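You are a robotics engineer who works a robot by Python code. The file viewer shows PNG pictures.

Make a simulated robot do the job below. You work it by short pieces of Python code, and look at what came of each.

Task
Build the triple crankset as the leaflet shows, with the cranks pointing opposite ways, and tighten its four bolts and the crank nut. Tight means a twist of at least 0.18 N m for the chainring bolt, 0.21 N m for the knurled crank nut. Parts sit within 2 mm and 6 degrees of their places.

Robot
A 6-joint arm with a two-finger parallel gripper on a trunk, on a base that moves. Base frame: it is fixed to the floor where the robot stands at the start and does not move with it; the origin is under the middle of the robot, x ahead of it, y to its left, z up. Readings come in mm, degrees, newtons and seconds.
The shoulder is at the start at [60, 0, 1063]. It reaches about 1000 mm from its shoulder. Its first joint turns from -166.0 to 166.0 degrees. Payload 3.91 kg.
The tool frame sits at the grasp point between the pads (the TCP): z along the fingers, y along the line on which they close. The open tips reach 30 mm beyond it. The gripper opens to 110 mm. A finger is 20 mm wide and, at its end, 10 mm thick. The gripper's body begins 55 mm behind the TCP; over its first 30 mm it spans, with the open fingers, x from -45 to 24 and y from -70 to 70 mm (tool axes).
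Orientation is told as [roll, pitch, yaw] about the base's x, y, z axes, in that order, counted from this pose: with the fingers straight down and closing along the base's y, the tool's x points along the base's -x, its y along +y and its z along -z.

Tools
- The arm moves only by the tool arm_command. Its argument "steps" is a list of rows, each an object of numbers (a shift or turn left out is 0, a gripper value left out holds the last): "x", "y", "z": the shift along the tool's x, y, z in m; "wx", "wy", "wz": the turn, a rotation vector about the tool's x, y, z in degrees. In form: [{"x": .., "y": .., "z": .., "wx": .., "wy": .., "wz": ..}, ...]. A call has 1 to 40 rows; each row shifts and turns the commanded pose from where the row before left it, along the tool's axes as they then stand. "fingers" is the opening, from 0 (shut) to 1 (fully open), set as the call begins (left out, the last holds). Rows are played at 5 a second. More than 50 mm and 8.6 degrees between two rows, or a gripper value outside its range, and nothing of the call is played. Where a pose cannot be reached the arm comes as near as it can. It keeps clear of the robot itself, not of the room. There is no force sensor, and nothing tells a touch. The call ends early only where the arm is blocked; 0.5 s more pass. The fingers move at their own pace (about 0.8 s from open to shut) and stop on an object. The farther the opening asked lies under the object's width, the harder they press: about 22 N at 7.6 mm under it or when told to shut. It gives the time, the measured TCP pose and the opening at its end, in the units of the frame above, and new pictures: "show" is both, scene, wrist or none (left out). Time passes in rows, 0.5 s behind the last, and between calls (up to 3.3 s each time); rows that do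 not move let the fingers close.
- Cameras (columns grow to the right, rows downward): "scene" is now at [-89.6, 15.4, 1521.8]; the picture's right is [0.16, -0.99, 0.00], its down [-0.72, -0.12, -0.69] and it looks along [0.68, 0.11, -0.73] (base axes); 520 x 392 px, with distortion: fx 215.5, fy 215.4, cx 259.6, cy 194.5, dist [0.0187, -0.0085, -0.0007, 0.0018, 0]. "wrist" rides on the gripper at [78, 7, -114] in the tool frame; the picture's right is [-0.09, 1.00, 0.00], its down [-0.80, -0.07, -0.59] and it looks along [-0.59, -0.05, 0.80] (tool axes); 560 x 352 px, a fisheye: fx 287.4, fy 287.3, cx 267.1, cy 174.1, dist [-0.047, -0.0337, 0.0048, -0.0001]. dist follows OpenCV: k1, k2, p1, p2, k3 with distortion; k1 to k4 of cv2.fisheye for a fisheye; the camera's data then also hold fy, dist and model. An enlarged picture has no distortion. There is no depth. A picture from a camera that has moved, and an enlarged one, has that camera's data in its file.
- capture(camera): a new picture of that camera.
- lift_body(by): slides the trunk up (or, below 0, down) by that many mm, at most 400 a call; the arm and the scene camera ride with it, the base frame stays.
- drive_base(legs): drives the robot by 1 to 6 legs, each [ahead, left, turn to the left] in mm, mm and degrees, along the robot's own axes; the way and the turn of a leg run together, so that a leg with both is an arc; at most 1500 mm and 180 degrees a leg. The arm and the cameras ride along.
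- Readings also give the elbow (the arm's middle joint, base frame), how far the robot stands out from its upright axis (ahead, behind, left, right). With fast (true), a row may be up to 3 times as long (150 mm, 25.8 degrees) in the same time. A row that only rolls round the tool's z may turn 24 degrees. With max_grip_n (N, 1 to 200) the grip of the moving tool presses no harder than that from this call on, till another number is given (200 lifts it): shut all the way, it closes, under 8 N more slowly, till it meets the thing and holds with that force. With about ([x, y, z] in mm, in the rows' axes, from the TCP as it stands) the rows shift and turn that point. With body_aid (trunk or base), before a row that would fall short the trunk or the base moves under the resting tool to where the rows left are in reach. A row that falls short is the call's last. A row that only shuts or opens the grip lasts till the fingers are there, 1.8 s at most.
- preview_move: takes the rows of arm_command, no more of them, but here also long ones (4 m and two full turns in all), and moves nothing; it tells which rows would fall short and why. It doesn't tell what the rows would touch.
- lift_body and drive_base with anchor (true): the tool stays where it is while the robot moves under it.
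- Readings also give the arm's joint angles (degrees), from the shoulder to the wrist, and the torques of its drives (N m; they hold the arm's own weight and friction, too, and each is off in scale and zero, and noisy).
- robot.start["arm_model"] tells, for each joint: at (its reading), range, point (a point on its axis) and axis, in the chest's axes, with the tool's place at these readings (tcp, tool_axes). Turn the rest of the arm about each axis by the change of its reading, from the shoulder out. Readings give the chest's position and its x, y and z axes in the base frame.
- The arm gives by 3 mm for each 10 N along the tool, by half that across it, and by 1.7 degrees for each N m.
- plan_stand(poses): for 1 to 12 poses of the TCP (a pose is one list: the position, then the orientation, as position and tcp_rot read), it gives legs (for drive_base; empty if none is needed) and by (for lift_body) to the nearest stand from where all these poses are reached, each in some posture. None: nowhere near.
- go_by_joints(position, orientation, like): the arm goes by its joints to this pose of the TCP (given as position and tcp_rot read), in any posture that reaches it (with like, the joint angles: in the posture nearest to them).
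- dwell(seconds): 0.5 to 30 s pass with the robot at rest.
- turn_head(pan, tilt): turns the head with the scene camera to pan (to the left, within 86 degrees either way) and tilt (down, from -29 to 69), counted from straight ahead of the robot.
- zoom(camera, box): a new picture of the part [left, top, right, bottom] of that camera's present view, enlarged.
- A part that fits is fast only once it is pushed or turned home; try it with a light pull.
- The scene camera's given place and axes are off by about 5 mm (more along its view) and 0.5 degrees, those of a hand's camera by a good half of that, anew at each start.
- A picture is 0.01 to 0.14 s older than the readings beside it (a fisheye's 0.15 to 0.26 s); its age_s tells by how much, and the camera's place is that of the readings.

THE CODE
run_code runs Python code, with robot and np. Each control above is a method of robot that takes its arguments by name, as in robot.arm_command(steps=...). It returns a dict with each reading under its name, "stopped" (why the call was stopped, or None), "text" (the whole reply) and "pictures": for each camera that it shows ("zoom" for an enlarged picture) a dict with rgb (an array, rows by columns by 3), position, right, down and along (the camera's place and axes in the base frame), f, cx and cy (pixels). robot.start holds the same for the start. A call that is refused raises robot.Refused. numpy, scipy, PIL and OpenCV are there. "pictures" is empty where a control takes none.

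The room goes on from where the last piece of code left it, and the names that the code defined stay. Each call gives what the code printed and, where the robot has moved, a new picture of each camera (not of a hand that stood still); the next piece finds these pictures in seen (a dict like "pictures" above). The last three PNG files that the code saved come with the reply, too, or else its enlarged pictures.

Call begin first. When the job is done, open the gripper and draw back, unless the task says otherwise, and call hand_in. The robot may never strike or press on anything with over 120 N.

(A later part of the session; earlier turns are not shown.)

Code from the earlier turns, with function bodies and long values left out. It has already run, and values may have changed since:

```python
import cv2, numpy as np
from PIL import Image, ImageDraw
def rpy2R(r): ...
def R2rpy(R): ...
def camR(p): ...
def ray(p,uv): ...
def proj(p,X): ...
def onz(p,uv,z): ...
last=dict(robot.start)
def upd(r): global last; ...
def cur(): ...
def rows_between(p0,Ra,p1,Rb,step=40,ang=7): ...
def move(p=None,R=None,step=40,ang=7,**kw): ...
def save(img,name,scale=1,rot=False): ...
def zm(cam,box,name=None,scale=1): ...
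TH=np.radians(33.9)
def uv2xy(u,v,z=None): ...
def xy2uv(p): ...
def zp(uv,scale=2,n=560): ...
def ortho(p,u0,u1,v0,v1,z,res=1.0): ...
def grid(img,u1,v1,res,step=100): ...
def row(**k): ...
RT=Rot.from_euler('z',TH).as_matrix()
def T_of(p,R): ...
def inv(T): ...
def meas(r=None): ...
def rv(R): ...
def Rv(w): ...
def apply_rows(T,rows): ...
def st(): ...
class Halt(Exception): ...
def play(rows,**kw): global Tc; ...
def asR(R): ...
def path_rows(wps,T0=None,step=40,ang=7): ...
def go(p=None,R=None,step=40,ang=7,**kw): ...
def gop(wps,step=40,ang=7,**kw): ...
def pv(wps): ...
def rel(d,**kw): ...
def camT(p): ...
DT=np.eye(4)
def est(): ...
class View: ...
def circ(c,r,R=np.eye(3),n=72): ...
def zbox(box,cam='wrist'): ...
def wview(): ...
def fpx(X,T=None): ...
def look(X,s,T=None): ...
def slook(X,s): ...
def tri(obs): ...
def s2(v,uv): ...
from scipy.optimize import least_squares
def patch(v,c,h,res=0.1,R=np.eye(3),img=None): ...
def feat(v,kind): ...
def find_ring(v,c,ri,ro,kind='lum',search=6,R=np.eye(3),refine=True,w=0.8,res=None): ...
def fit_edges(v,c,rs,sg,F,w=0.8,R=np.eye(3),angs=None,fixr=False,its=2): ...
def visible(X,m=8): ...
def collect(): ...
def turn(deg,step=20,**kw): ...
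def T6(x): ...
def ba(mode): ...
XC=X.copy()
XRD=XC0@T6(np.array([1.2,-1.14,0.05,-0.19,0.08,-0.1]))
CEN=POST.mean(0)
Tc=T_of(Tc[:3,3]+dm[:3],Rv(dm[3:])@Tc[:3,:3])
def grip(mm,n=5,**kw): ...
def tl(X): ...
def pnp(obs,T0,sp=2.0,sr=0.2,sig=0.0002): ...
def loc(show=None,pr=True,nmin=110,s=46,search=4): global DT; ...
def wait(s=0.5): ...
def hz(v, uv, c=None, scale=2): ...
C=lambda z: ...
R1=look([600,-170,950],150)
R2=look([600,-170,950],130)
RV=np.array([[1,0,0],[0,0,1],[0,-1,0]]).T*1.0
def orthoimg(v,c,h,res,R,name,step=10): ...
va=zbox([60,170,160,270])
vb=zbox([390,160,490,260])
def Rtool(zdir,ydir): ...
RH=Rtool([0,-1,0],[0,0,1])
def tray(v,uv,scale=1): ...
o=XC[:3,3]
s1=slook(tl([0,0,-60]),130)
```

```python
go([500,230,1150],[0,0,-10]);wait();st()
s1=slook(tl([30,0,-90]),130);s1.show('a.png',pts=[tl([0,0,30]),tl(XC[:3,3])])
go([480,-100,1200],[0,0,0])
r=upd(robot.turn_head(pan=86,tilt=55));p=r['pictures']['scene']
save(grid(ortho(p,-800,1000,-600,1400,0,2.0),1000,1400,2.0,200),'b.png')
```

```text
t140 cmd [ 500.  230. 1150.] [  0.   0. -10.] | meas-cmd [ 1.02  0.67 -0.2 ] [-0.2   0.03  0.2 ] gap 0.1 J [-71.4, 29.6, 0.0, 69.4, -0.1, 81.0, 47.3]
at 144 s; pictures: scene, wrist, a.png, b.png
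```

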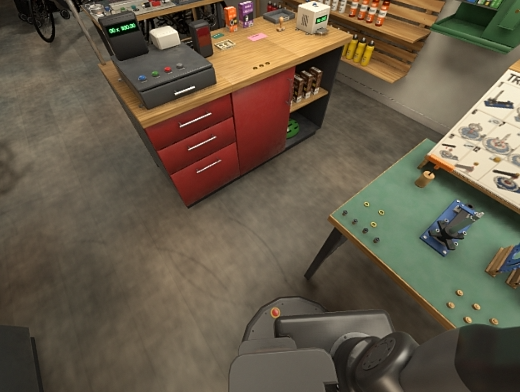

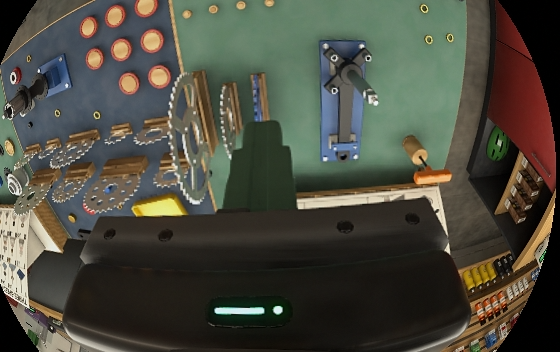

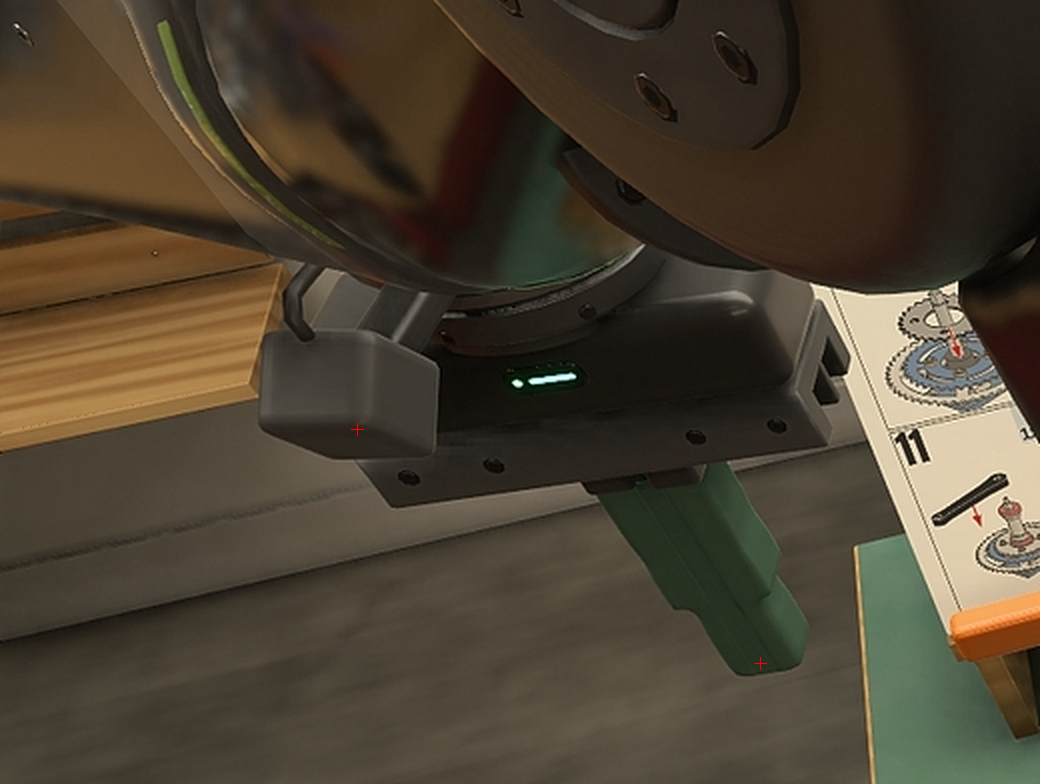

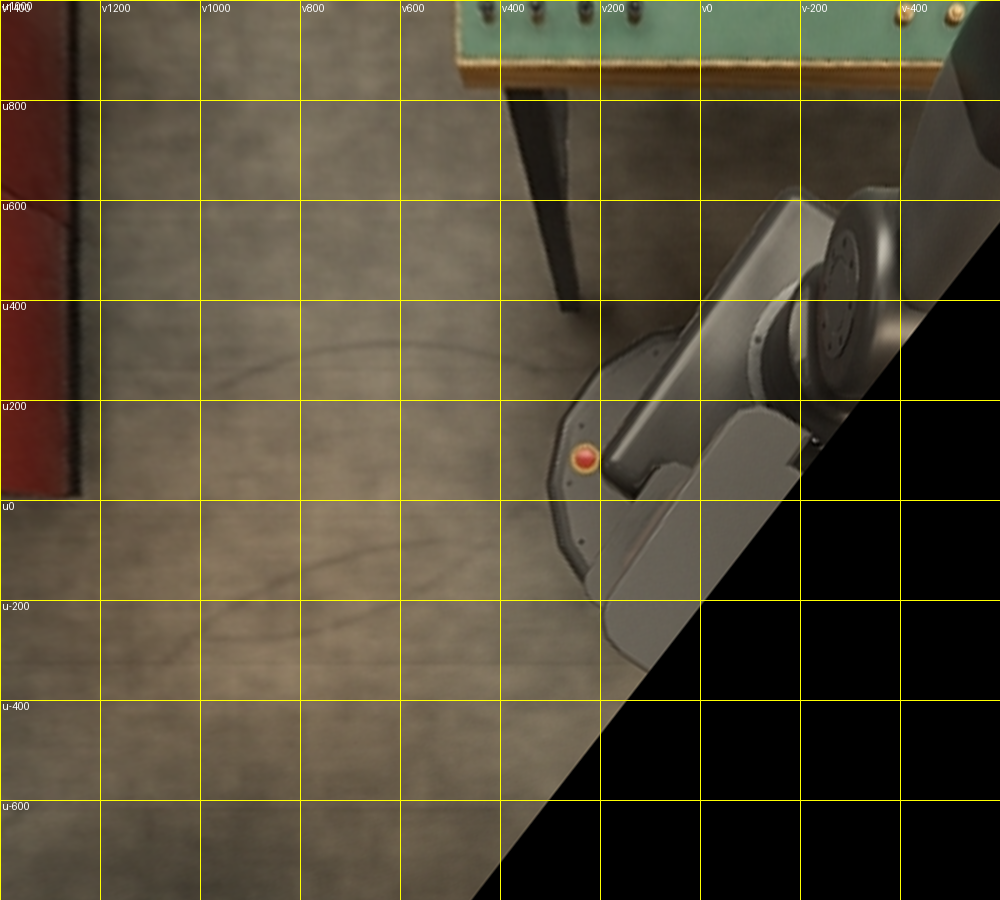

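```python
AM=robot.start['arm_model'];JI=[0,1,3,4,5,6]
Q0=np.array(AM['at'])[JI];PT=np.array(AM['point'])[JI];AX=np.array(AM['axis'])[JI];AX/=np.linalg.norm(AX,axis=1)[:,None];RG=np.array(AM['range'])[JI]
u_,_,vt_=np.linalg.svd(np.array(AM['tool_axes']).T);TT0=T_of(np.array(AM['tcp']),u_@vt_)
def fk(q,pts=False):
    T=np.eye(4);out=[]
    for i in range(6):
        out.append((T@np.r_[PT[i],1])[:3])
        R=Rv(AX[i]*(q[i]-Q0[i]));T=T@T_of(PT[i]-R@PT[i],R)
    return (T@TT0,np.array(out)) if pts else T@TT0
def chest(r=None):
    r=r or last;return T_of(RT.T@np.array(r['chest position']),RT.T@np.array(r['chest axes']).T)
def chest_at(u,v,h,z=1063): return T_of([u,v,z],Rv([0,0,h]))
def qnow(): return np.array(last['joint angles'])[JI]
def ik(T,q0,Cb):
    G=inv(Cb)@T
    def f(q):
        F=fk(q);return np.r_[F[:3,3]-G[:3,3],rv(F[:3,:3]@G[:3,:3].T)*4]
    s=least_squares(f,q0,method='lm');return s.x,np.linalg.norm(s.fun)
def simpath(wps,Cb=None,q=None,T0=None,pr=True):
    Cb=chest() if Cb is None else Cb;q=qnow() if q is None else np.array(q,float);T=(Tc if T0 is None else T0).copy();out=[]
    for w in wps:
        rows=path_rows([w],T,step=60,ang=12);mm=1e9;me=0;m5=180
        for rw in rows:
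            T=apply_rows(T,[rw]);q,e=ik(T,q,Cb);mm=min(mm,(q-RG[:,0]).min(),(RG[:,1]-q).min());me=max(me,e);m5=min(m5,abs(q[4]))
        P_=fk(q,True)[1]@Cb[:3,:3].T+Cb[:3,3]
        if pr: print(T[:3,3].round(),'q',q.round(),'margin %.0f err %.1f min|J5| %.0f'%(mm,me,m5),'elbow',P_[2].round(),'wrist',P_[4].round())
    return q
print((chest()@fk(qnow()))[:3,3],meas()[:3,3],qnow())
def RHt(t,az=-90):  # tool pointing to azimuth az, dipping t degrees, +y up
    a=np.radians(az);t=np.radians(t);return Rtool([np.cos(a)*np.cos(t),np.sin(a)*np.cos(t),-np.sin(t)],[0,0,1])
for bv,h in [(150,60),(250,60),(330,60)]:
    print(bv,h);Cb=chest_at(0,bv,h);T0=T_of([480,0,1200],rpy2R([0,0,0]));q,_=ik(T0,[60,20,70,0,80,0],Cb)
    simpath([([592,-220,1200],[0,0,90]),([592,-220,1200],[0,0,179.9]),([592,-220,1062],None),([592,-220,1200],None),([528,133,1100],RHt(4)),([528,133,905],None)],Cb,q,T0)
```

```text
[ 476.87 -103.73 1203.48] [ 477.12 -101.46 1203.3 ] [-33.4  16.2  78.7   0.1  84.8  -0.5]
150 60
[ 592. -220. 1200.] q [  92.   59.   10.    0.  110. -122.] margin 5 err 0.0 min|J5| 88 elbow [ 324.   22. 1326.] wrist [ 592. -220. 1405.]
[ 592. -220. 1200.] q [  92.   59.   10.    0.  110. -212.] margin -40 err 0.0 min|J5| 110 elbow [ 324.   22. 1326.] wrist [ 592. -220. 1405.]
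[ 592. -220. 1062.] q [  92.   58.   34.    0.   88. -212.] margin -40 err 0.0 min|J5| 88 elbow [ 321.   23. 1330.] wrist [ 592. -220. 1267.]
[ 592. -220. 1200.] q [  92.   59.   10.    0.  110. -212.] margin -40 err 0.0 min|J5| 94 elbow [ 324.   22. 1326.] wrist [ 592. -220. 1405.]
[ 528.  133. 1100.] q [  43.   47.   95.  -74.   97. -126.] margin -34 err 0.0 min|J5| 69 elbow [ 302.  286. 1391.] wrist [ 528.  337. 1114.]
[528. 133. 905.] q [  43.   70.   91.  -72.   92. -108.] margin 19 err 0.0 min|J5| 92 elbow [ 401.  318. 1256.] wrist [528. 337. 919.]
250 60
[ 592. -220. 1200.] q [  98.   72.  -15.   -0.  118. -128.] margin -17 err 30.6 min|J5| 92 elbow [ 342.   60. 1243.] wrist [ 563. -194. 1395.]
[ 592. -220. 1200.] q [  98.   72.  -15.   -0.  118. -218.] margin -46 err 30.6 min|J5| 118 elbow [ 342.   60. 1243.] wrist [ 563. -194. 1395.]
[ 592. -220. 1062.] q [  98.   88.  -29.    0.  121. -218.] margin -46 err 16.9 min|J5| 115 elbow [ 369.   38. 1125.] wrist [ 592. -220. 1267.]
[ 592. -220. 1200.] q [  98.   72.  -15.   -0.  118. -218.] margin -46 err 30.6 min|J5| 115 elbow [ 342.   60. 1243.] wrist [ 563. -194. 1395.]
[ 528.  133. 1100.] q [  56.  135. -107.  -91.   95. -241.] margin -109 err 0.0 min|J5| 95 elbow [368. 325. 792.] wrist [ 528.  337. 1114.]
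[528. 133. 905.] q [  56.  156. -103.  -89.   96. -217.] margin -109 err 0.0 min|J5| 96 elbow [251. 318. 690.] wrist [528. 337. 919.]
330 60
[ 592. -220. 1200.] q [ 102.   73.  -14.   -0.  110. -132.] margin -17 err 69.8 min|J5| 96 elbow [ 326.  116. 1235.] wrist [ 530. -156. 1380.]
[ 592. -220. 1200.] q [ 102.   73.  -14.   -0.  110. -222.] margin -50 err 69.8 min|J5| 110 elbow [ 326.  116. 1235.] wrist [ 530. -156. 1380.]
[ 592. -220. 1062.] q [ 102.   82.  -15.   -0.  106. -222.] margin -50 err 56.9 min|J5| 106 elbow [ 342.   99. 1170.] wrist [ 559. -186. 1259.]
[ 592. -220. 1200.] q [ 102.   73.  -14.   -0.  110. -222.] margin -50 err 69.8 min|J5| 108 elbow [ 326.  116. 1235.] wrist [ 530. -156. 1380.]
[ 528.  133. 1100.] q [  64.  135. -107.  -84.   91. -241.] margin -109 err 21.0 min|J5| 91 elbow [368. 356. 792.] wrist [ 528.  337. 1114.]
[528. 133. 905.] q [  64.  156. -103.  -84.   89. -217.] margin -109 err 0.0 min|J5| 89 elbow [251. 365. 690.] wrist [528. 337. 919.]
at 144 s; pictures: none, as the robot has not moved
```

```python
def bpose():
    x,y,h=last['robot x, y, heading'];p=RT.T@np.array([x,y,0]);return np.array([p[0],p[1],h-np.degrees(TH)])
def meas2():
    # mean of the TCP reading and the one implied by the hand camera's place
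    M=meas();C=camT(robot.capture(camera='wrist')['pictures']['wrist'])@inv(XRD)
    return T_of((M[:3,3]+C[:3,3])/2,Rv(rv(C[:3,:3]@M[:3,:3].T)/2)@M[:3,:3])
def resync(n=6,amp=6):
    global Tc,DT
    ds=[]
    for i in range(n):
        s=(-1)**i;play([row(x=s*amp/1000,y=s*amp/2000,wx=s*0.7,wy=s*0.7,wz=s*0.7)]);wait(0.5);M=meas2()
        ds.append(np.r_[M[:3,3]-Tc[:3,3],rv(M[:3,:3]@Tc[:3,:3].T)])
    d=np.mean(ds,0);Tc=T_of(Tc[:3,3]+d[:3],Rv(d[3:])@Tc[:3,:3]);DT=np.eye(4);print('resync',d,'sd',np.std(ds,0))
def drive(u,v,h=None,anchor=False):
    global Tc
    b=bpose();h=b[2] if h is None else h;d=Rv([0,0,-b[2]])@np.array([u-b[0],v-b[1],0]);legs=[]
    if np.hypot(d[0],d[1])>3: legs.append([float(d[0]),float(d[1]),0.])
    if abs(h-b[2])>1: legs.append([0.,0.,float(h-b[2])])
    r=upd(robot.drive_base(legs=legs,anchor=True) if anchor else robot.drive_base(legs=legs));wait(0.5);Tc=meas2();print('base',bpose(),r['stopped'])
def head(X):
    c=chest();d=c[:3,:3].T@(np.array(X,float)-c[:3,3])-np.array([-110,0,460])
    return upd(robot.turn_head(pan=float(np.clip(np.degrees(np.arctan2(d[1],d[0])),-86,86)),tilt=float(np.clip(-np.degrees(np.arctan2(d[2],np.hypot(d[0],d[1]))),-29,69))))
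go([480,60,1200],[0,0,0])
drive(15,100,60,anchor=True);resync();head(CEN);st()
go([470,25,1100],[0,0,0]);grip(110);wait();v=loc(search=8)
```

```text
base [12.09 97.78 61.8 ] None
resync [-2.17  1.85  0.02 -0.03  0.   -0.  ] sd [1.15 0.41 0.5  0.08 0.14 0.14]
t172 cmd [ 478.78   74.64 1202.71] [-0.03 -0.07  1.55] | meas-cmd [-0.93  0.16  0.29] [ 0.02  0.07 -0.05] gap 0.1 J [63.3, 17.4, 0.0, 77.4, 0.0, 85.1, -3.1]
loc n 4 e0.4 tip [ 466.41   22.36 1071.72] tip-cmd [-3.59 -2.64  1.72] rot [-0.11  0.11 -0.13]
at 176 s; pictures: scene, wrist, 319_zoom.png
```

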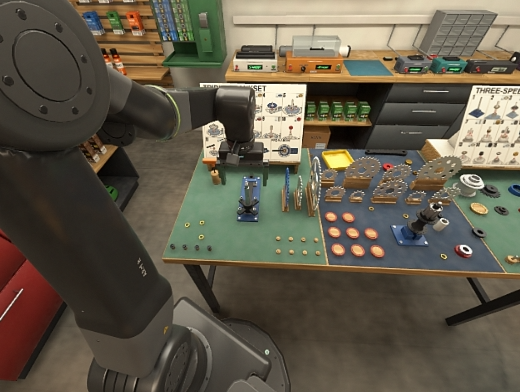

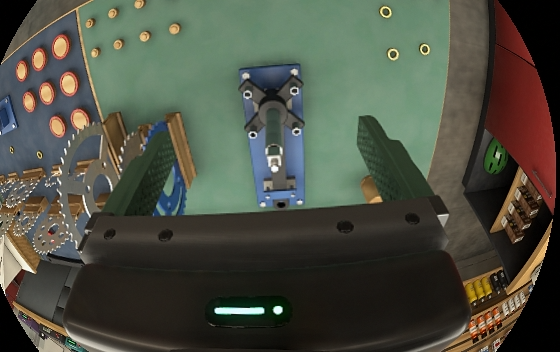

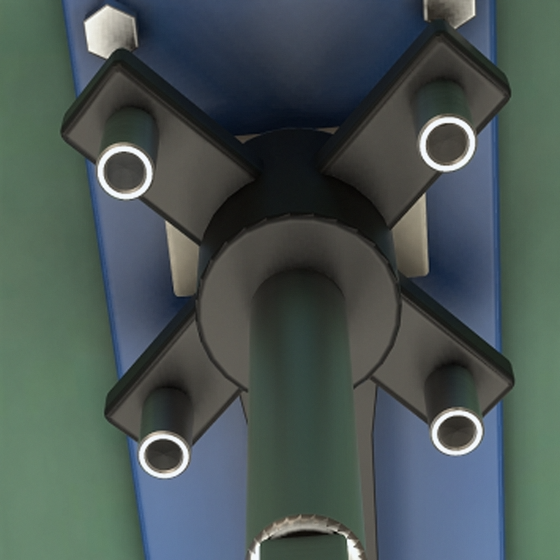

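```python
ds=[]
for p,y in [([480,35,1100],10),([460,15,1090],-10),([470,25,1110],0),([490,10,1100],20),([470,40,1090],-20),([470,25,1100],0)]:
    go(p,[0,0,y]);wait();v=loc(search=8,pr=False);M=meas2();E=est()
    ds.append(np.r_[E[:3,3]-Tc[:3,3],rv(DT[:3,:3]),M[:3,3]-E[:3,3],rv(M[:3,:3]@E[:3,:3].T)]);print(ds[-1])
d=np.mean(ds,0);print(d)
Tc=T_of(Tc[:3,3]+d[:3],Rv(d[3:6])@Tc[:3,:3]);DT=np.eye(4)
```

```text
[-0.92 -1.13 -0.03 -0.07  0.01 -0.05  1.39  0.08  0.56 -0.06 -0.02  0.  ]
[-0.12 -0.69 -0.82  0.02  0.08  0.1  -0.26 -0.68 -0.32  0.04  0.03  0.  ]
[-0.97  0.59 -1.92  0.05  0.11  0.07  0.74  0.33 -0.58  0.08  0.1  -0.  ]
[ 0.46  0.03 -0.33 -0.11 -0.04  0.08 -0.64  0.32  0.08 -0.08 -0.06 -0.06]
[-0.12  1.39  0.75  0.16 -0.03  0.02 -0.34 -0.44  0.53  0.15 -0.07 -0.07]
[-0.27  1.02  0.58  0.01  0.03  0.06 -0.69  0.64  0.31 -0.08  0.08 -0.09]
[-0.32  0.2  -0.29  0.01  0.03  0.05  0.03  0.04  0.09  0.01  0.01 -0.04]
at 185 s; pictures: scene, wrist, 335_zoom.png, 339_zoom.png, 343_zoom.png
```

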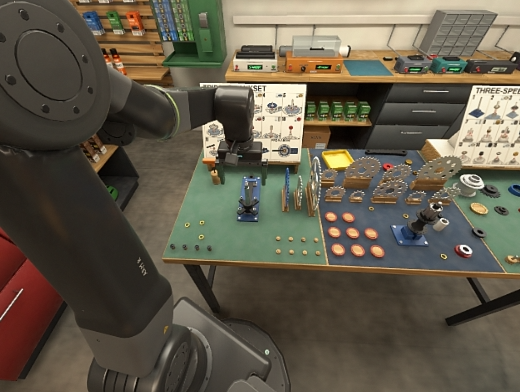

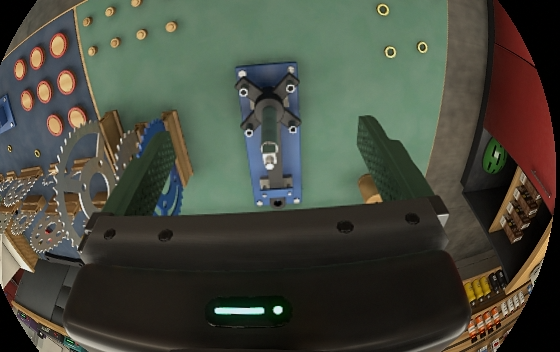

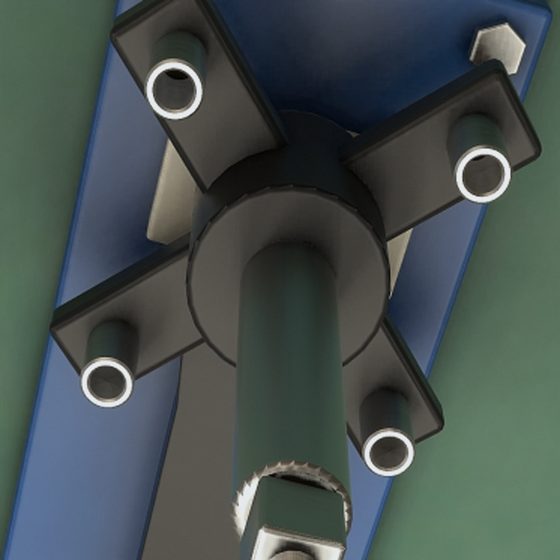

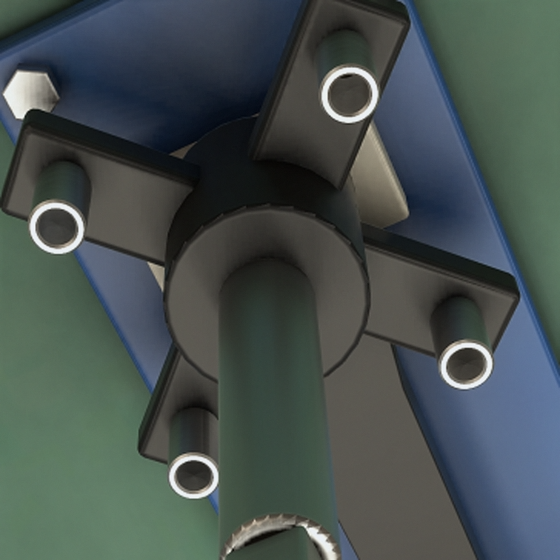

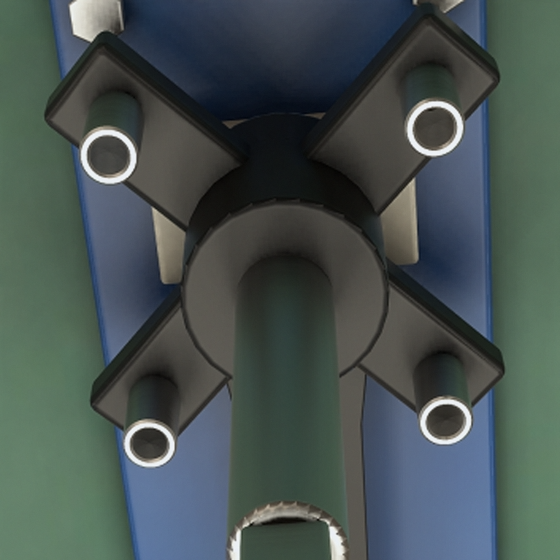

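```python
def sync(w=0.5):
    global DT
    if w: wait(w)
    DT=meas2()@inv(Tc);return est()
def err(p,R=None,pt=(0,0,0)):
    E=est();return np.array(p,float)-(E@np.r_[pt,1])[:3],(np.zeros(3) if R is None else rv(asR(R)@E[:3,:3].T))
def nudge(d,w=(0,0,0),pt=(0,0,0),**kw):
    # shift tool point pt by d and turn by w (world axes) about it
    R=Rv(w)@Tc[:3,:3];p=(Tc@np.r_[pt,1])[:3]+np.array(d,float);return go(p-R@np.array(pt,float),R,**kw)
wps=[([470,140,1130],[0,0,80]),([500,140,1130],Rtool([0,-.6,-.8],[-.6,-.6,.5])),([528,140,1100],RHt(4)),([528,140,980],None)]
q=simpath(wps+[([528,133,905],None)]);pv(wps)
```

```text
[ 470.  140. 1130.] q [ 54.  18.  88.  -0.  73. -73.] margin 42 err 0.0 min|J5| 70 elbow [ 134.  162. 1486.] wrist [ 470.  140. 1335.]
[ 500.  140. 1130.] q [  41.   27.   90.  -35.   80. -110.] margin 34 err 0.0 min|J5| 77 elbow [ 186.  203. 1469.] wrist [ 500.  263. 1294.]
[ 528.  140. 1100.] q [  37.   48.   93.  -68.  102. -126.] margin 13 err 0.0 min|J5| 84 elbow [ 305.  269. 1388.] wrist [ 528.  344. 1114.]
[528. 140. 980.] q [  37.   61.   93.  -66.   97. -114.] margin 16 err 0.0 min|J5| 97 elbow [ 366.  298. 1314.] wrist [528. 344. 994.]
[528. 133. 905.] q [  38.   70.   90.  -66.   94. -108.] margin 20 err 0.0 min|J5| 94 elbow [ 400.  309. 1256.] wrist [528. 337. 919.]
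every row is in reach
at 185 s; pictures: scene, wrist
```

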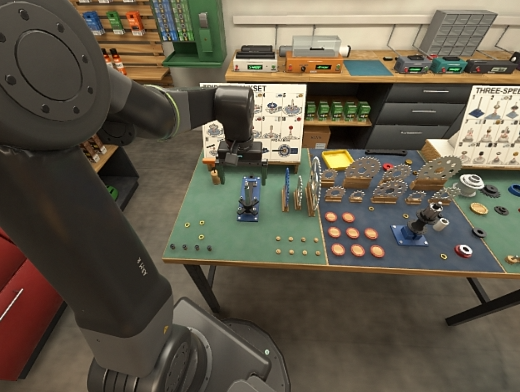

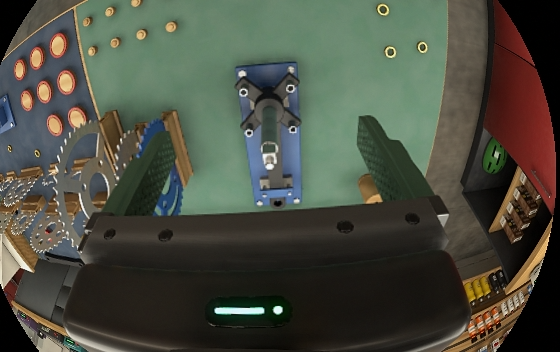

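```python
K1=look([690,175,930],90);K1.show('k1.png')
grip(3);gop(wps);sync();st()
s1=slook([528,200,930],200);s1.show('a.png')
```

```text
t196 cmd [528. 140. 980.] [ 86.  -0. 180.] | meas-cmd [4.23 1.02 1.2 ] [-0.1  0.1 -0.1] gap 3.6 J [37.3, 61.3, 0.0, 91.8, -66.1, 97.2, -114.5]
at 196 s; pictures: scene, wrist, k1.png, a.png
```

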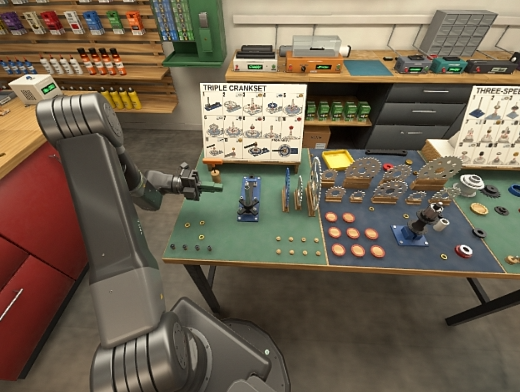

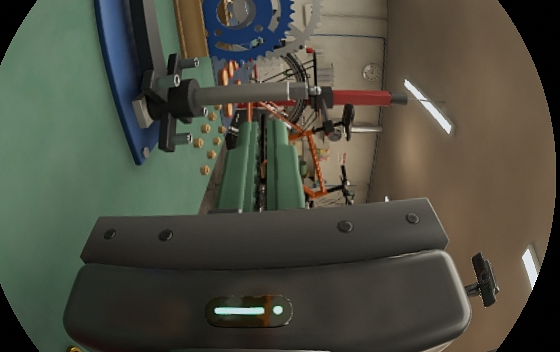

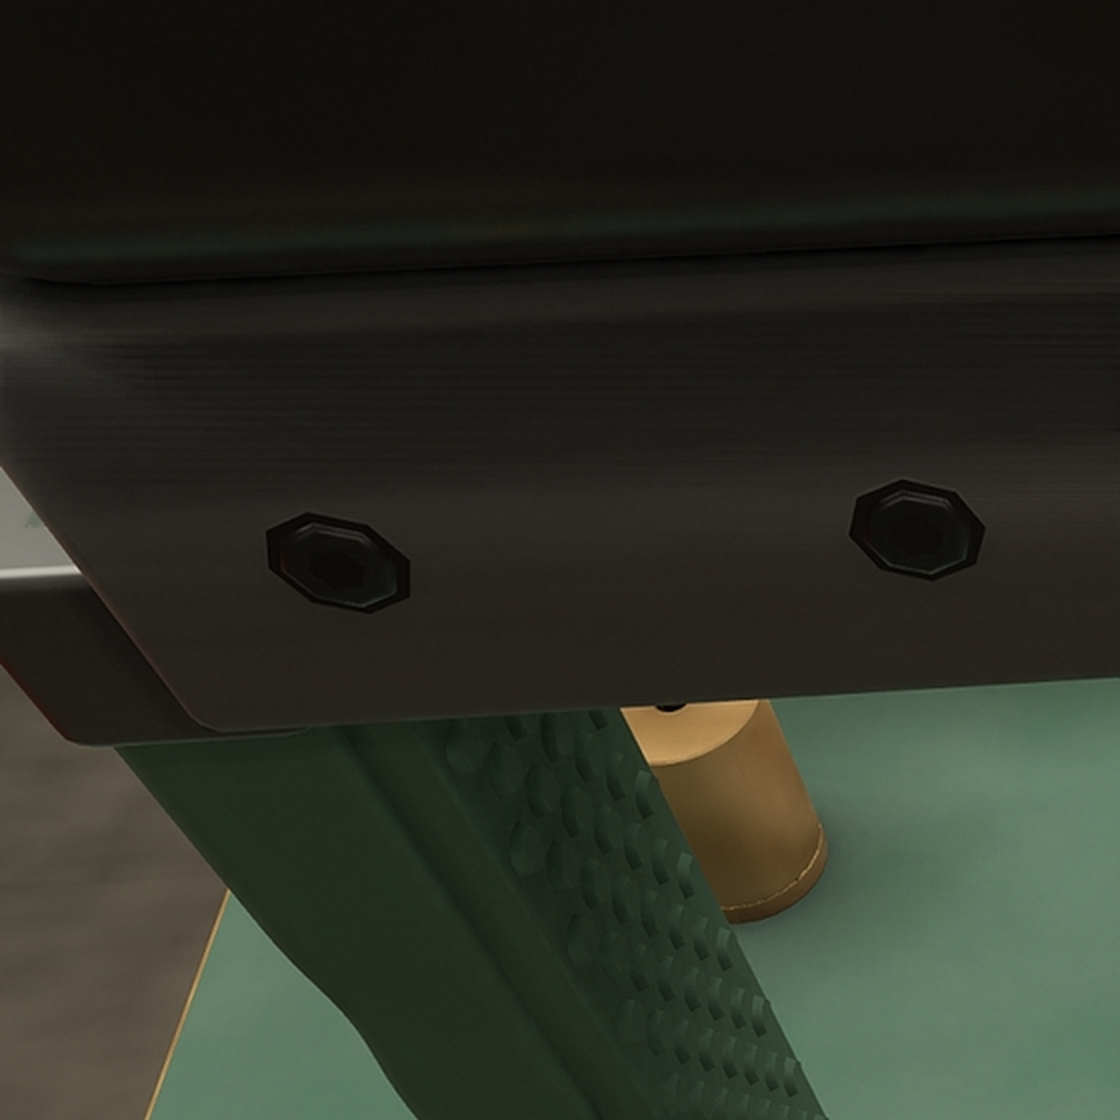

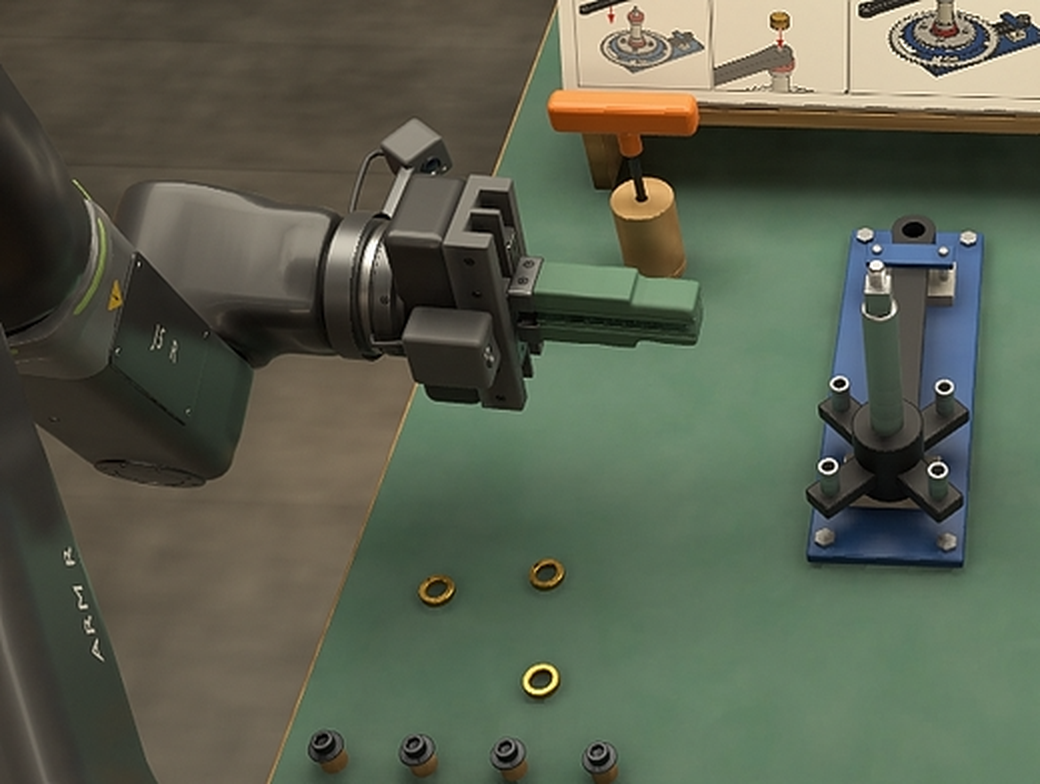

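```python
def armgeo(q=None,Cb=None):
    q=qnow() if q is None else q;Cb=chest() if Cb is None else Cb
    T=np.eye(4);out=[]
    for i in range(6):
        out.append(((Cb@T@np.r_[PT[i],1])[:3],Cb[:3,:3]@T[:3,:3]@AX[i]))
        R=Rv(AX[i]*(q[i]-Q0[i]));T=T@T_of(PT[i]-R@PT[i],R)
    return out
g=armgeo();wc,ax=g[4];print(wc,ax)
def axcirc(c,a,r):
    R=Rtool(a,[0.1,0.9,0.2]);return circ(c,r,R)
s2_=slook(wc,130)
sg=-np.sign(ax[2])
s2_.show('a.png',curves=[axcirc(wc+sg*ax*d,ax,38) for d in (40,80)]+[axcirc(wc-sg*ax*35,ax,38)],pts=[wc+sg*ax*d for d in (0,40,60,80,100)])
p=robot.capture(camera='scene')['pictures']['scene']
print([RT.T@onz(p,uv,850) for uv in [(163,258),(178,216),(195,168)]])
print(s1.onz(s1.px((300,700)),850),s1.onz(s1.px((497,180)),850),s1.onz(s1.px((655,265)),850))
```

```text
[534.62 345.6  995.31] [-0.91  0.03 -0.41]
[array([331.48, 288.92, 850.  ]), array([504.49, 291.44, 850.  ]), array([787.75, 295.89, 850.  ])]
[399.77 291.77 850.  ] [773.12 290.14 850.  ] [701.28 176.74 850.  ]
at 196 s; pictures: a.png
```

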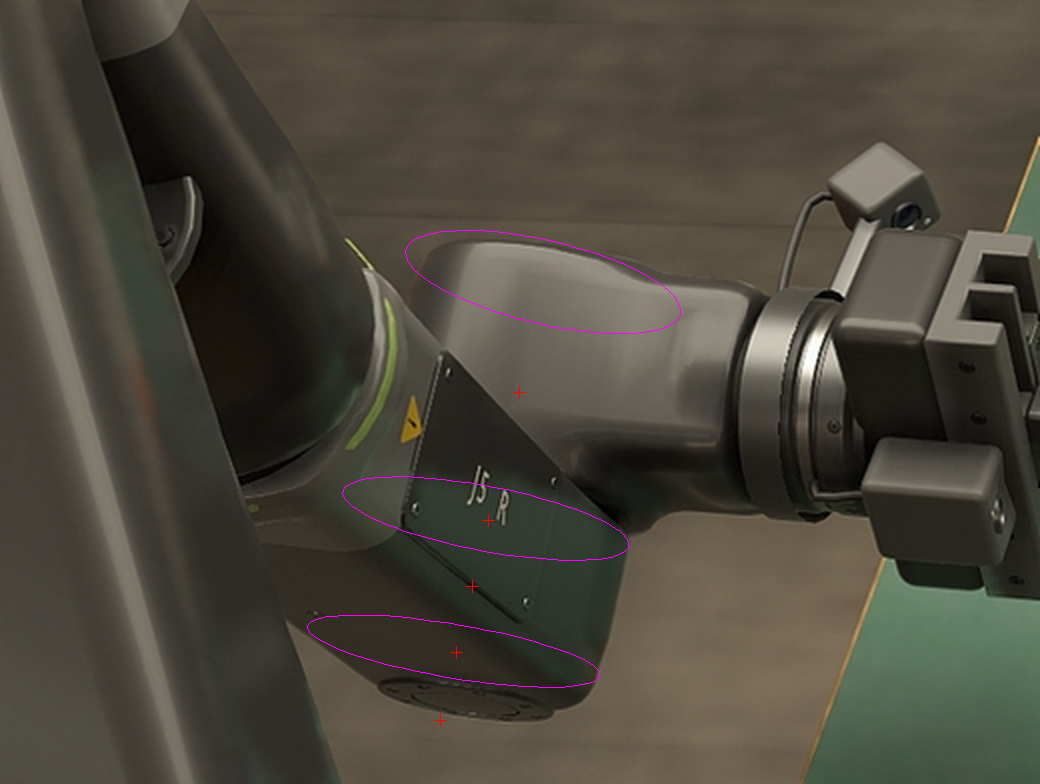

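```python
K1b=s1
gop([([528,140,1100],RHt(4)),([500,140,1130],Rtool([0,-.6,-.8],[-.6,-.6,.5])),([470,140,1130],[0,0,80]),([470,0,1150],[0,0,0])])
r=upd(robot.lift_body(by=50,anchor=True));print(r['text'])
wait();st();resync()
grip(30)
go([592.4,-220.5,1110],[0,0,0]);sync();st()
v=look([592,-220.5,1040],45);v.show('a.png',curves=[circ([592.4,-220.5+s,954.5],99,RV,200) for s in(-1.5,1.5)])
```

```text
clock: 205.2
position: [389.7, 263.3, 1150.4]
tcp_rot: [0.1, -0.1, 33.6]
finger_gap: 3.6
joint angles: [73.0, 23.6, 0.0, 86.4, 0.1, 70.0, -11.0]
joint torques: [-0.57, -15.07, 0.32, -9.16, -0.63, 0.03, -0.1]
elbow: [67.2, 200.3, 1523.5]
trunk travel left (down, up): [-528.0, 12.0]
robot x, y, heading: [-44.4, 88.0, 95.7]
stands out: [280.0, 280.0, 280.0, 496.0]
chest position: [-42.7, 91.3, 1111.1]
chest axes: [[-0.0985, 0.9951, 0.0002], [-0.9951, -0.0985, 0.0013], [0.0014, -0.0001, 1.0]]
head pan, tilt: [-59.2, 47.5]
t206 cmd [ 470.    0. 1150.] [-0.  0.  0.] | meas-cmd [0.31 1.19 0.8 ] [ 0.1 -0.1 -0.3] gap 3.6 J [73.0, 23.6, 0.0, 86.4, 0.1, 70.1, -11.0]
resync [ 0.99 -0.4   0.77  0.03 -0.03 -0.17] sd [0.64 0.64 0.55 0.09 0.12 0.15]
t217 cmd [ 592.4 -220.5 1110. ] [ 0.  0. -0.] | meas-cmd [ 0.83  2.82 -0.4 ] [ 0.1 -0.  -0.1] gap 29.6 J [90.0, 51.9, 0.0, 46.2, 0.0, 81.7, -28.1]
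at 217 s; pictures: scene, wrist, a.png
```

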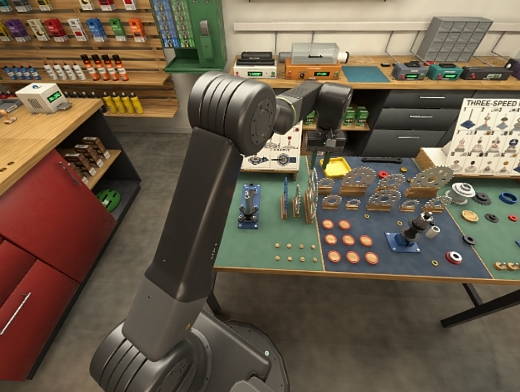

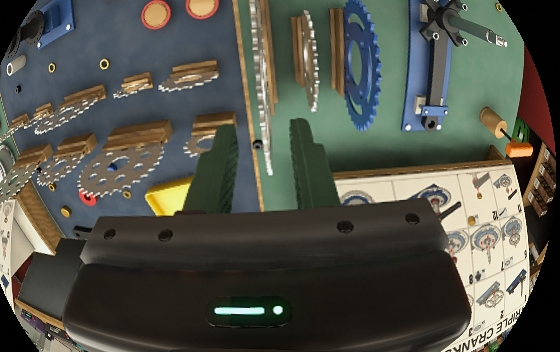

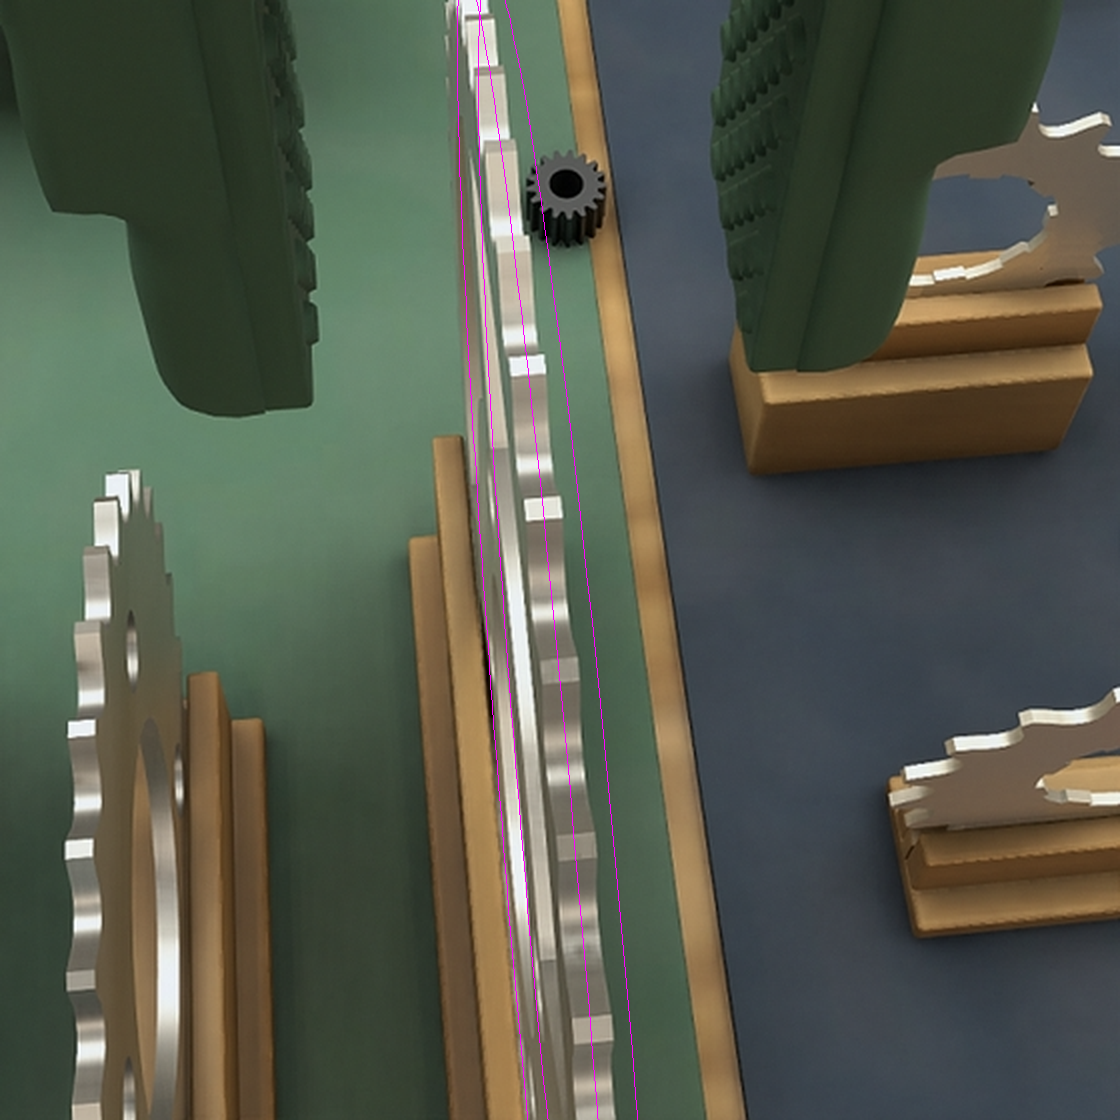

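```python
def goto(p,R=None,pt=(0,0,0),tol=0.8,n=3,step=40,ang=7,gauge=None,pr=True,**kw):
    R=Tc[:3,:3].copy() if R is None else asR(R)
    go(np.array(p,float)-R@np.array(pt,float),R,step=step,ang=ang,**kw)
    for i in range(n+1):
        (gauge or sync)();d,w=err(p,R,pt)
        if np.linalg.norm(d)<tol or i==n: break
        nudge(d*0.8,w*0.5 if np.linalg.norm(w)>0.25 else (0,0,0),pt)
    if pr: print('goto err',d,w,'n',i)
go([592.4,-219.5,1095]);wait()
goto([592.4,-219,1061],[0,0,0],step=8);st()
v=look([592,-219,1045],35);v.show('a.png',curves=[circ([592.4,-219+s,954.5],99,RV,200) for s in(-1.5,1.5)],pts=[tl([10,0,30]),tl([10,0,8])])
```

```text
goto err [-0.62 -0.14  0.03] [-0.03  0.    0.11] n 3
t223 cmd [ 592.73 -220.33 1060.27] [ 0.  0. -0.] | meas-cmd [-0.3   1.27  0.23] [ 0.1 -0.  -0.1] gap 29.6 J [90.2, 54.3, 0.0, 49.7, 0.0, 75.8, -28.3]
at 223 s; pictures: scene, wrist, a.png
```

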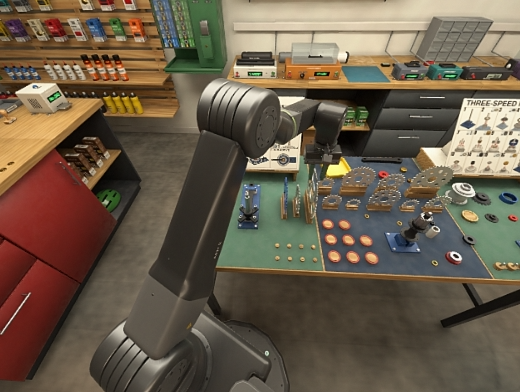

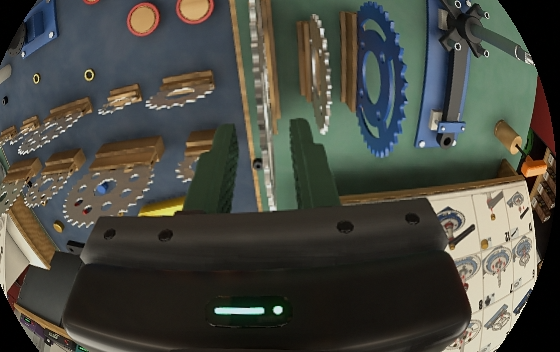

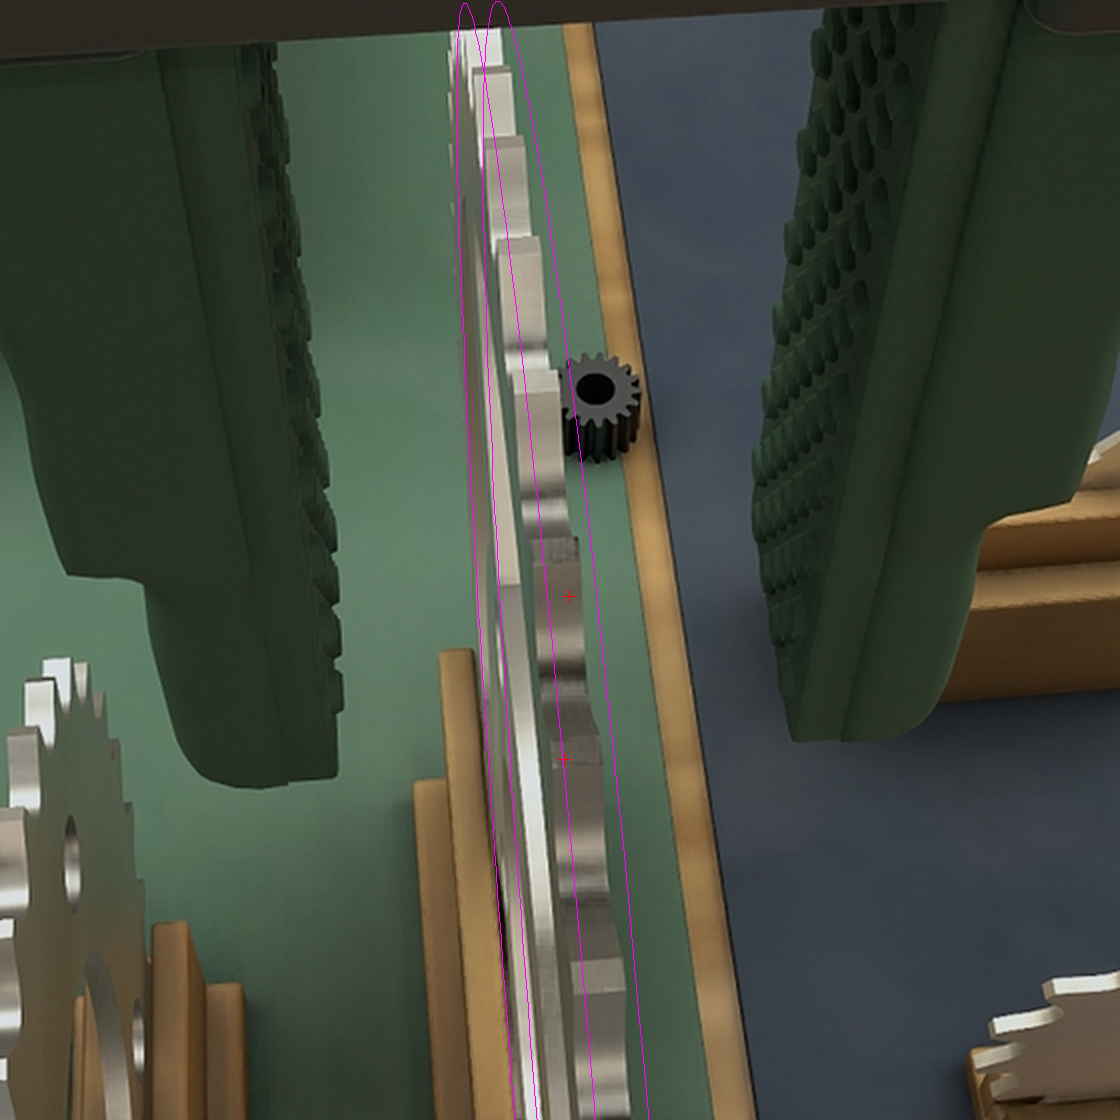

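```python
nudge([0,0.5,0]);wait()
tq0=np.array(last['joint torques'])
grip(12,3);grip(0,6);sync();st();Tgrasp=est().copy()
rel([0,0,8],step=4);wait();st()
rel([0,0,62],step=10);sync();st();print(tq0,last['joint torques'])
s1=slook([592,-220,990],160);s1.show('a.png')
```

```text
t228 cmd [ 592.73 -219.83 1060.27] [ 0.  0. -0.] | meas-cmd [-0.99  1.35  1.83] [ 0.1  0.1 -0.1] gap 2.6 J [90.2, 54.2, 0.0, 49.9, 0.1, 75.9, -28.4]
t229 cmd [ 592.73 -219.83 1068.27] [ 0.  0. -0.] | meas-cmd [-0.19  0.93 -0.47] [ 0.2 -0.1  0. ] gap 2.6 J [90.2, 54.0, 0.0, 49.2, 0.1, 76.8, -28.4]
t231 cmd [ 592.73 -219.83 1130.27] [ 0.  0. -0.] | meas-cmd [0.92 1.51 0.03] [ 0.2 -0.1  0. ] gap 2.6 J [90.1, 51.3, 0.0, 44.0, 0.1, 84.6, -28.3]
[ -0.48 -25.69   0.27  -9.31  -0.66  -0.05  -0.1 ] [-0.46, -26.2, 0.4, -10.12, -0.78, -0.04, -0.1]
at 231 s; pictures: scene, wrist, a.png
```

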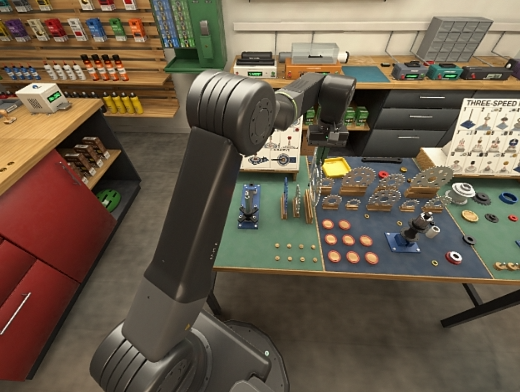

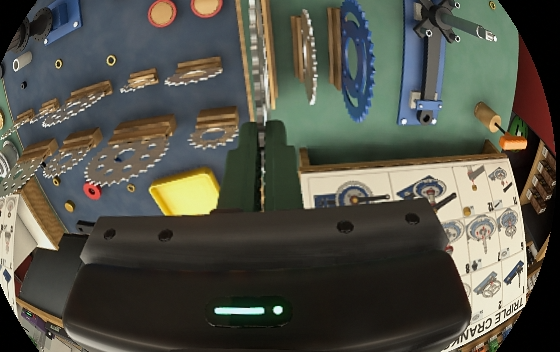

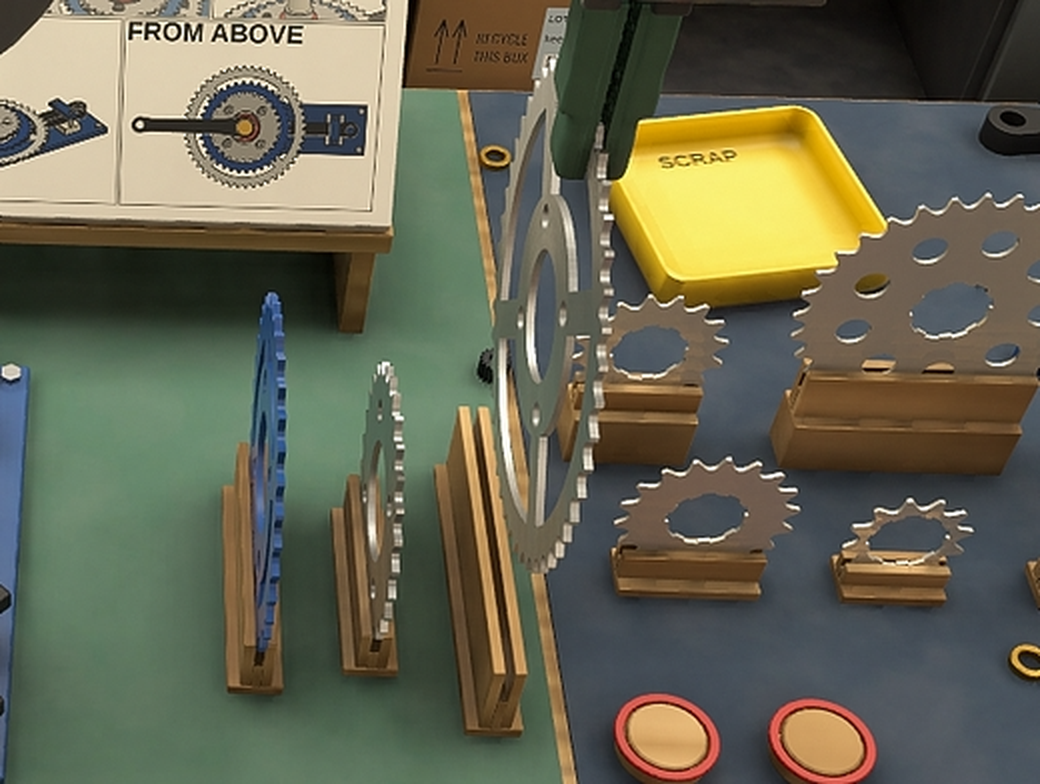

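```python
RR=np.array([[1,0,0],[0,0,-1],[0,1,0]]).T*1.0   # ring frame in tool: x=tool x, y=-tool z, z=tool y
def ringmin(wps,c,r):
    T=Tc.copy();pts=circ(c,r,RR,36)
    for w in wps:
        m=1e9
        for rw in path_rows([w],T,step=15,ang=3):
            T=apply_rows(T,[rw]);m=min(m,(pts@T[:3,:3].T+T[:3,3])[:,2].min())
        print('  min z of ring',round(m))
MID=Rtool([0,-.6,-.8],[-.6,-.6,.5])
wps=[([560,-220,1200],[0,0,0]),([480,-210,1260],None),([470,60,1260],[0,0,40]),([470,140,1260],[0,0,80]),([500,140,1230],MID),([528,133,1090],RHt(4))]
simpath(wps);ringmin(wps,[0,0,107],99);pv(wps)
```

```text
[ 560. -220. 1200.] q [ 92.  45.  45.   0.  90. -30.] margin 25 err 0.0 min|J5| 87 elbow [ 280.   16. 1452.] wrist [ 560. -220. 1405.]
[ 480. -210. 1260.] q [ 95.  34.  54.   0.  93. -33.] margin 22 err 0.0 min|J5| 91 elbow [ 212.   42. 1498.] wrist [ 480. -210. 1465.]
[ 470.   60. 1260.] q [ 65.  16.  78.  -0.  86. -43.] margin 25 err 0.0 min|J5| 86 elbow [ 118.  145. 1540.] wrist [ 470.   60. 1465.]
[ 470.  140. 1260.] q [ 54.  15.  79.  -0.  86. -72.] margin 29 err 0.0 min|J5| 86 elbow [ 109.  157. 1541.] wrist [ 470.  140. 1465.]
[ 500.  140. 1230.] q [  41.   24.   85.  -34.   86. -115.] margin 25 err 0.0 min|J5| 86 elbow [ 168.  194. 1526.] wrist [ 500.  263. 1394.]
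[ 528.  133. 1090.] q [  38.   54.   94.  -67.   99. -119.] margin 16 err 0.0 min|J5| 88 elbow [ 338.  279. 1406.] wrist [ 528.  337. 1104.]
  min z of ring 936
  min z of ring 1003
  min z of ring 1054
  min z of ring 1054
  min z of ring 1047
  min z of ring 1052
every row is in reach
at 231 s; pictures: scene, wrist
```

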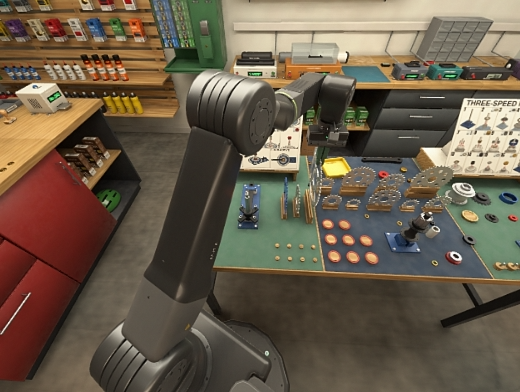

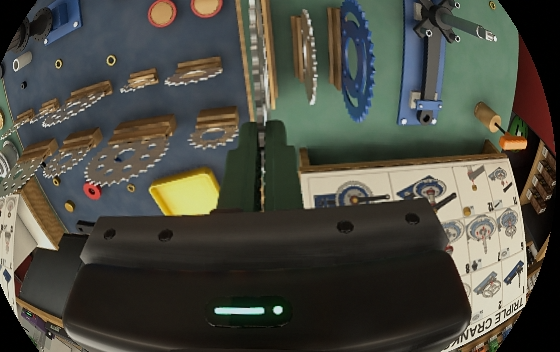

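```python
H0=look(tl([0,0,107]),60)
gop(wps,step=25,ang=4);sync(1.0);st()
head(CEN)
def ringcurves(Tr,ro,faces=(1.5,),hr=5.4):
    cs=[]
    for f in faces:
        L=[circ([0,0,f],ro,n=120),circ([0,0,f],26)]+[circ([a*26.87,b*26.87,f],hr) for a in(1,-1) for b in(1,-1)]
        cs+=[c@Tr[:3,:3].T+Tr[:3,3] for c in L]
    return cs
Tin=T_of([0,0,107],RR)
H1=look(tl([0,0,107]),60)
def side(v,name,scale=2,**kw):
    v.show(name,scale,**kw);Image.open(name).rotate(-90,expand=True).save(name)
side(H1,'a.png')
s1=slook(tl([0,0,107]),130);s1.show('b.png',curves=ringcurves(est()@Tin,99))
```

```text
t247 cmd [ 528.  133. 1090.] [ 86.   0. 180.] | meas-cmd [ 0.04  1.08 -0.3 ] [ 0.2  0.1 -0. ] gap 2.6 J [37.9, 53.7, 0.0, 94.3, -67.5, 98.7, -119.4]
at 248 s; pictures: scene, wrist, a.png, b.png
```

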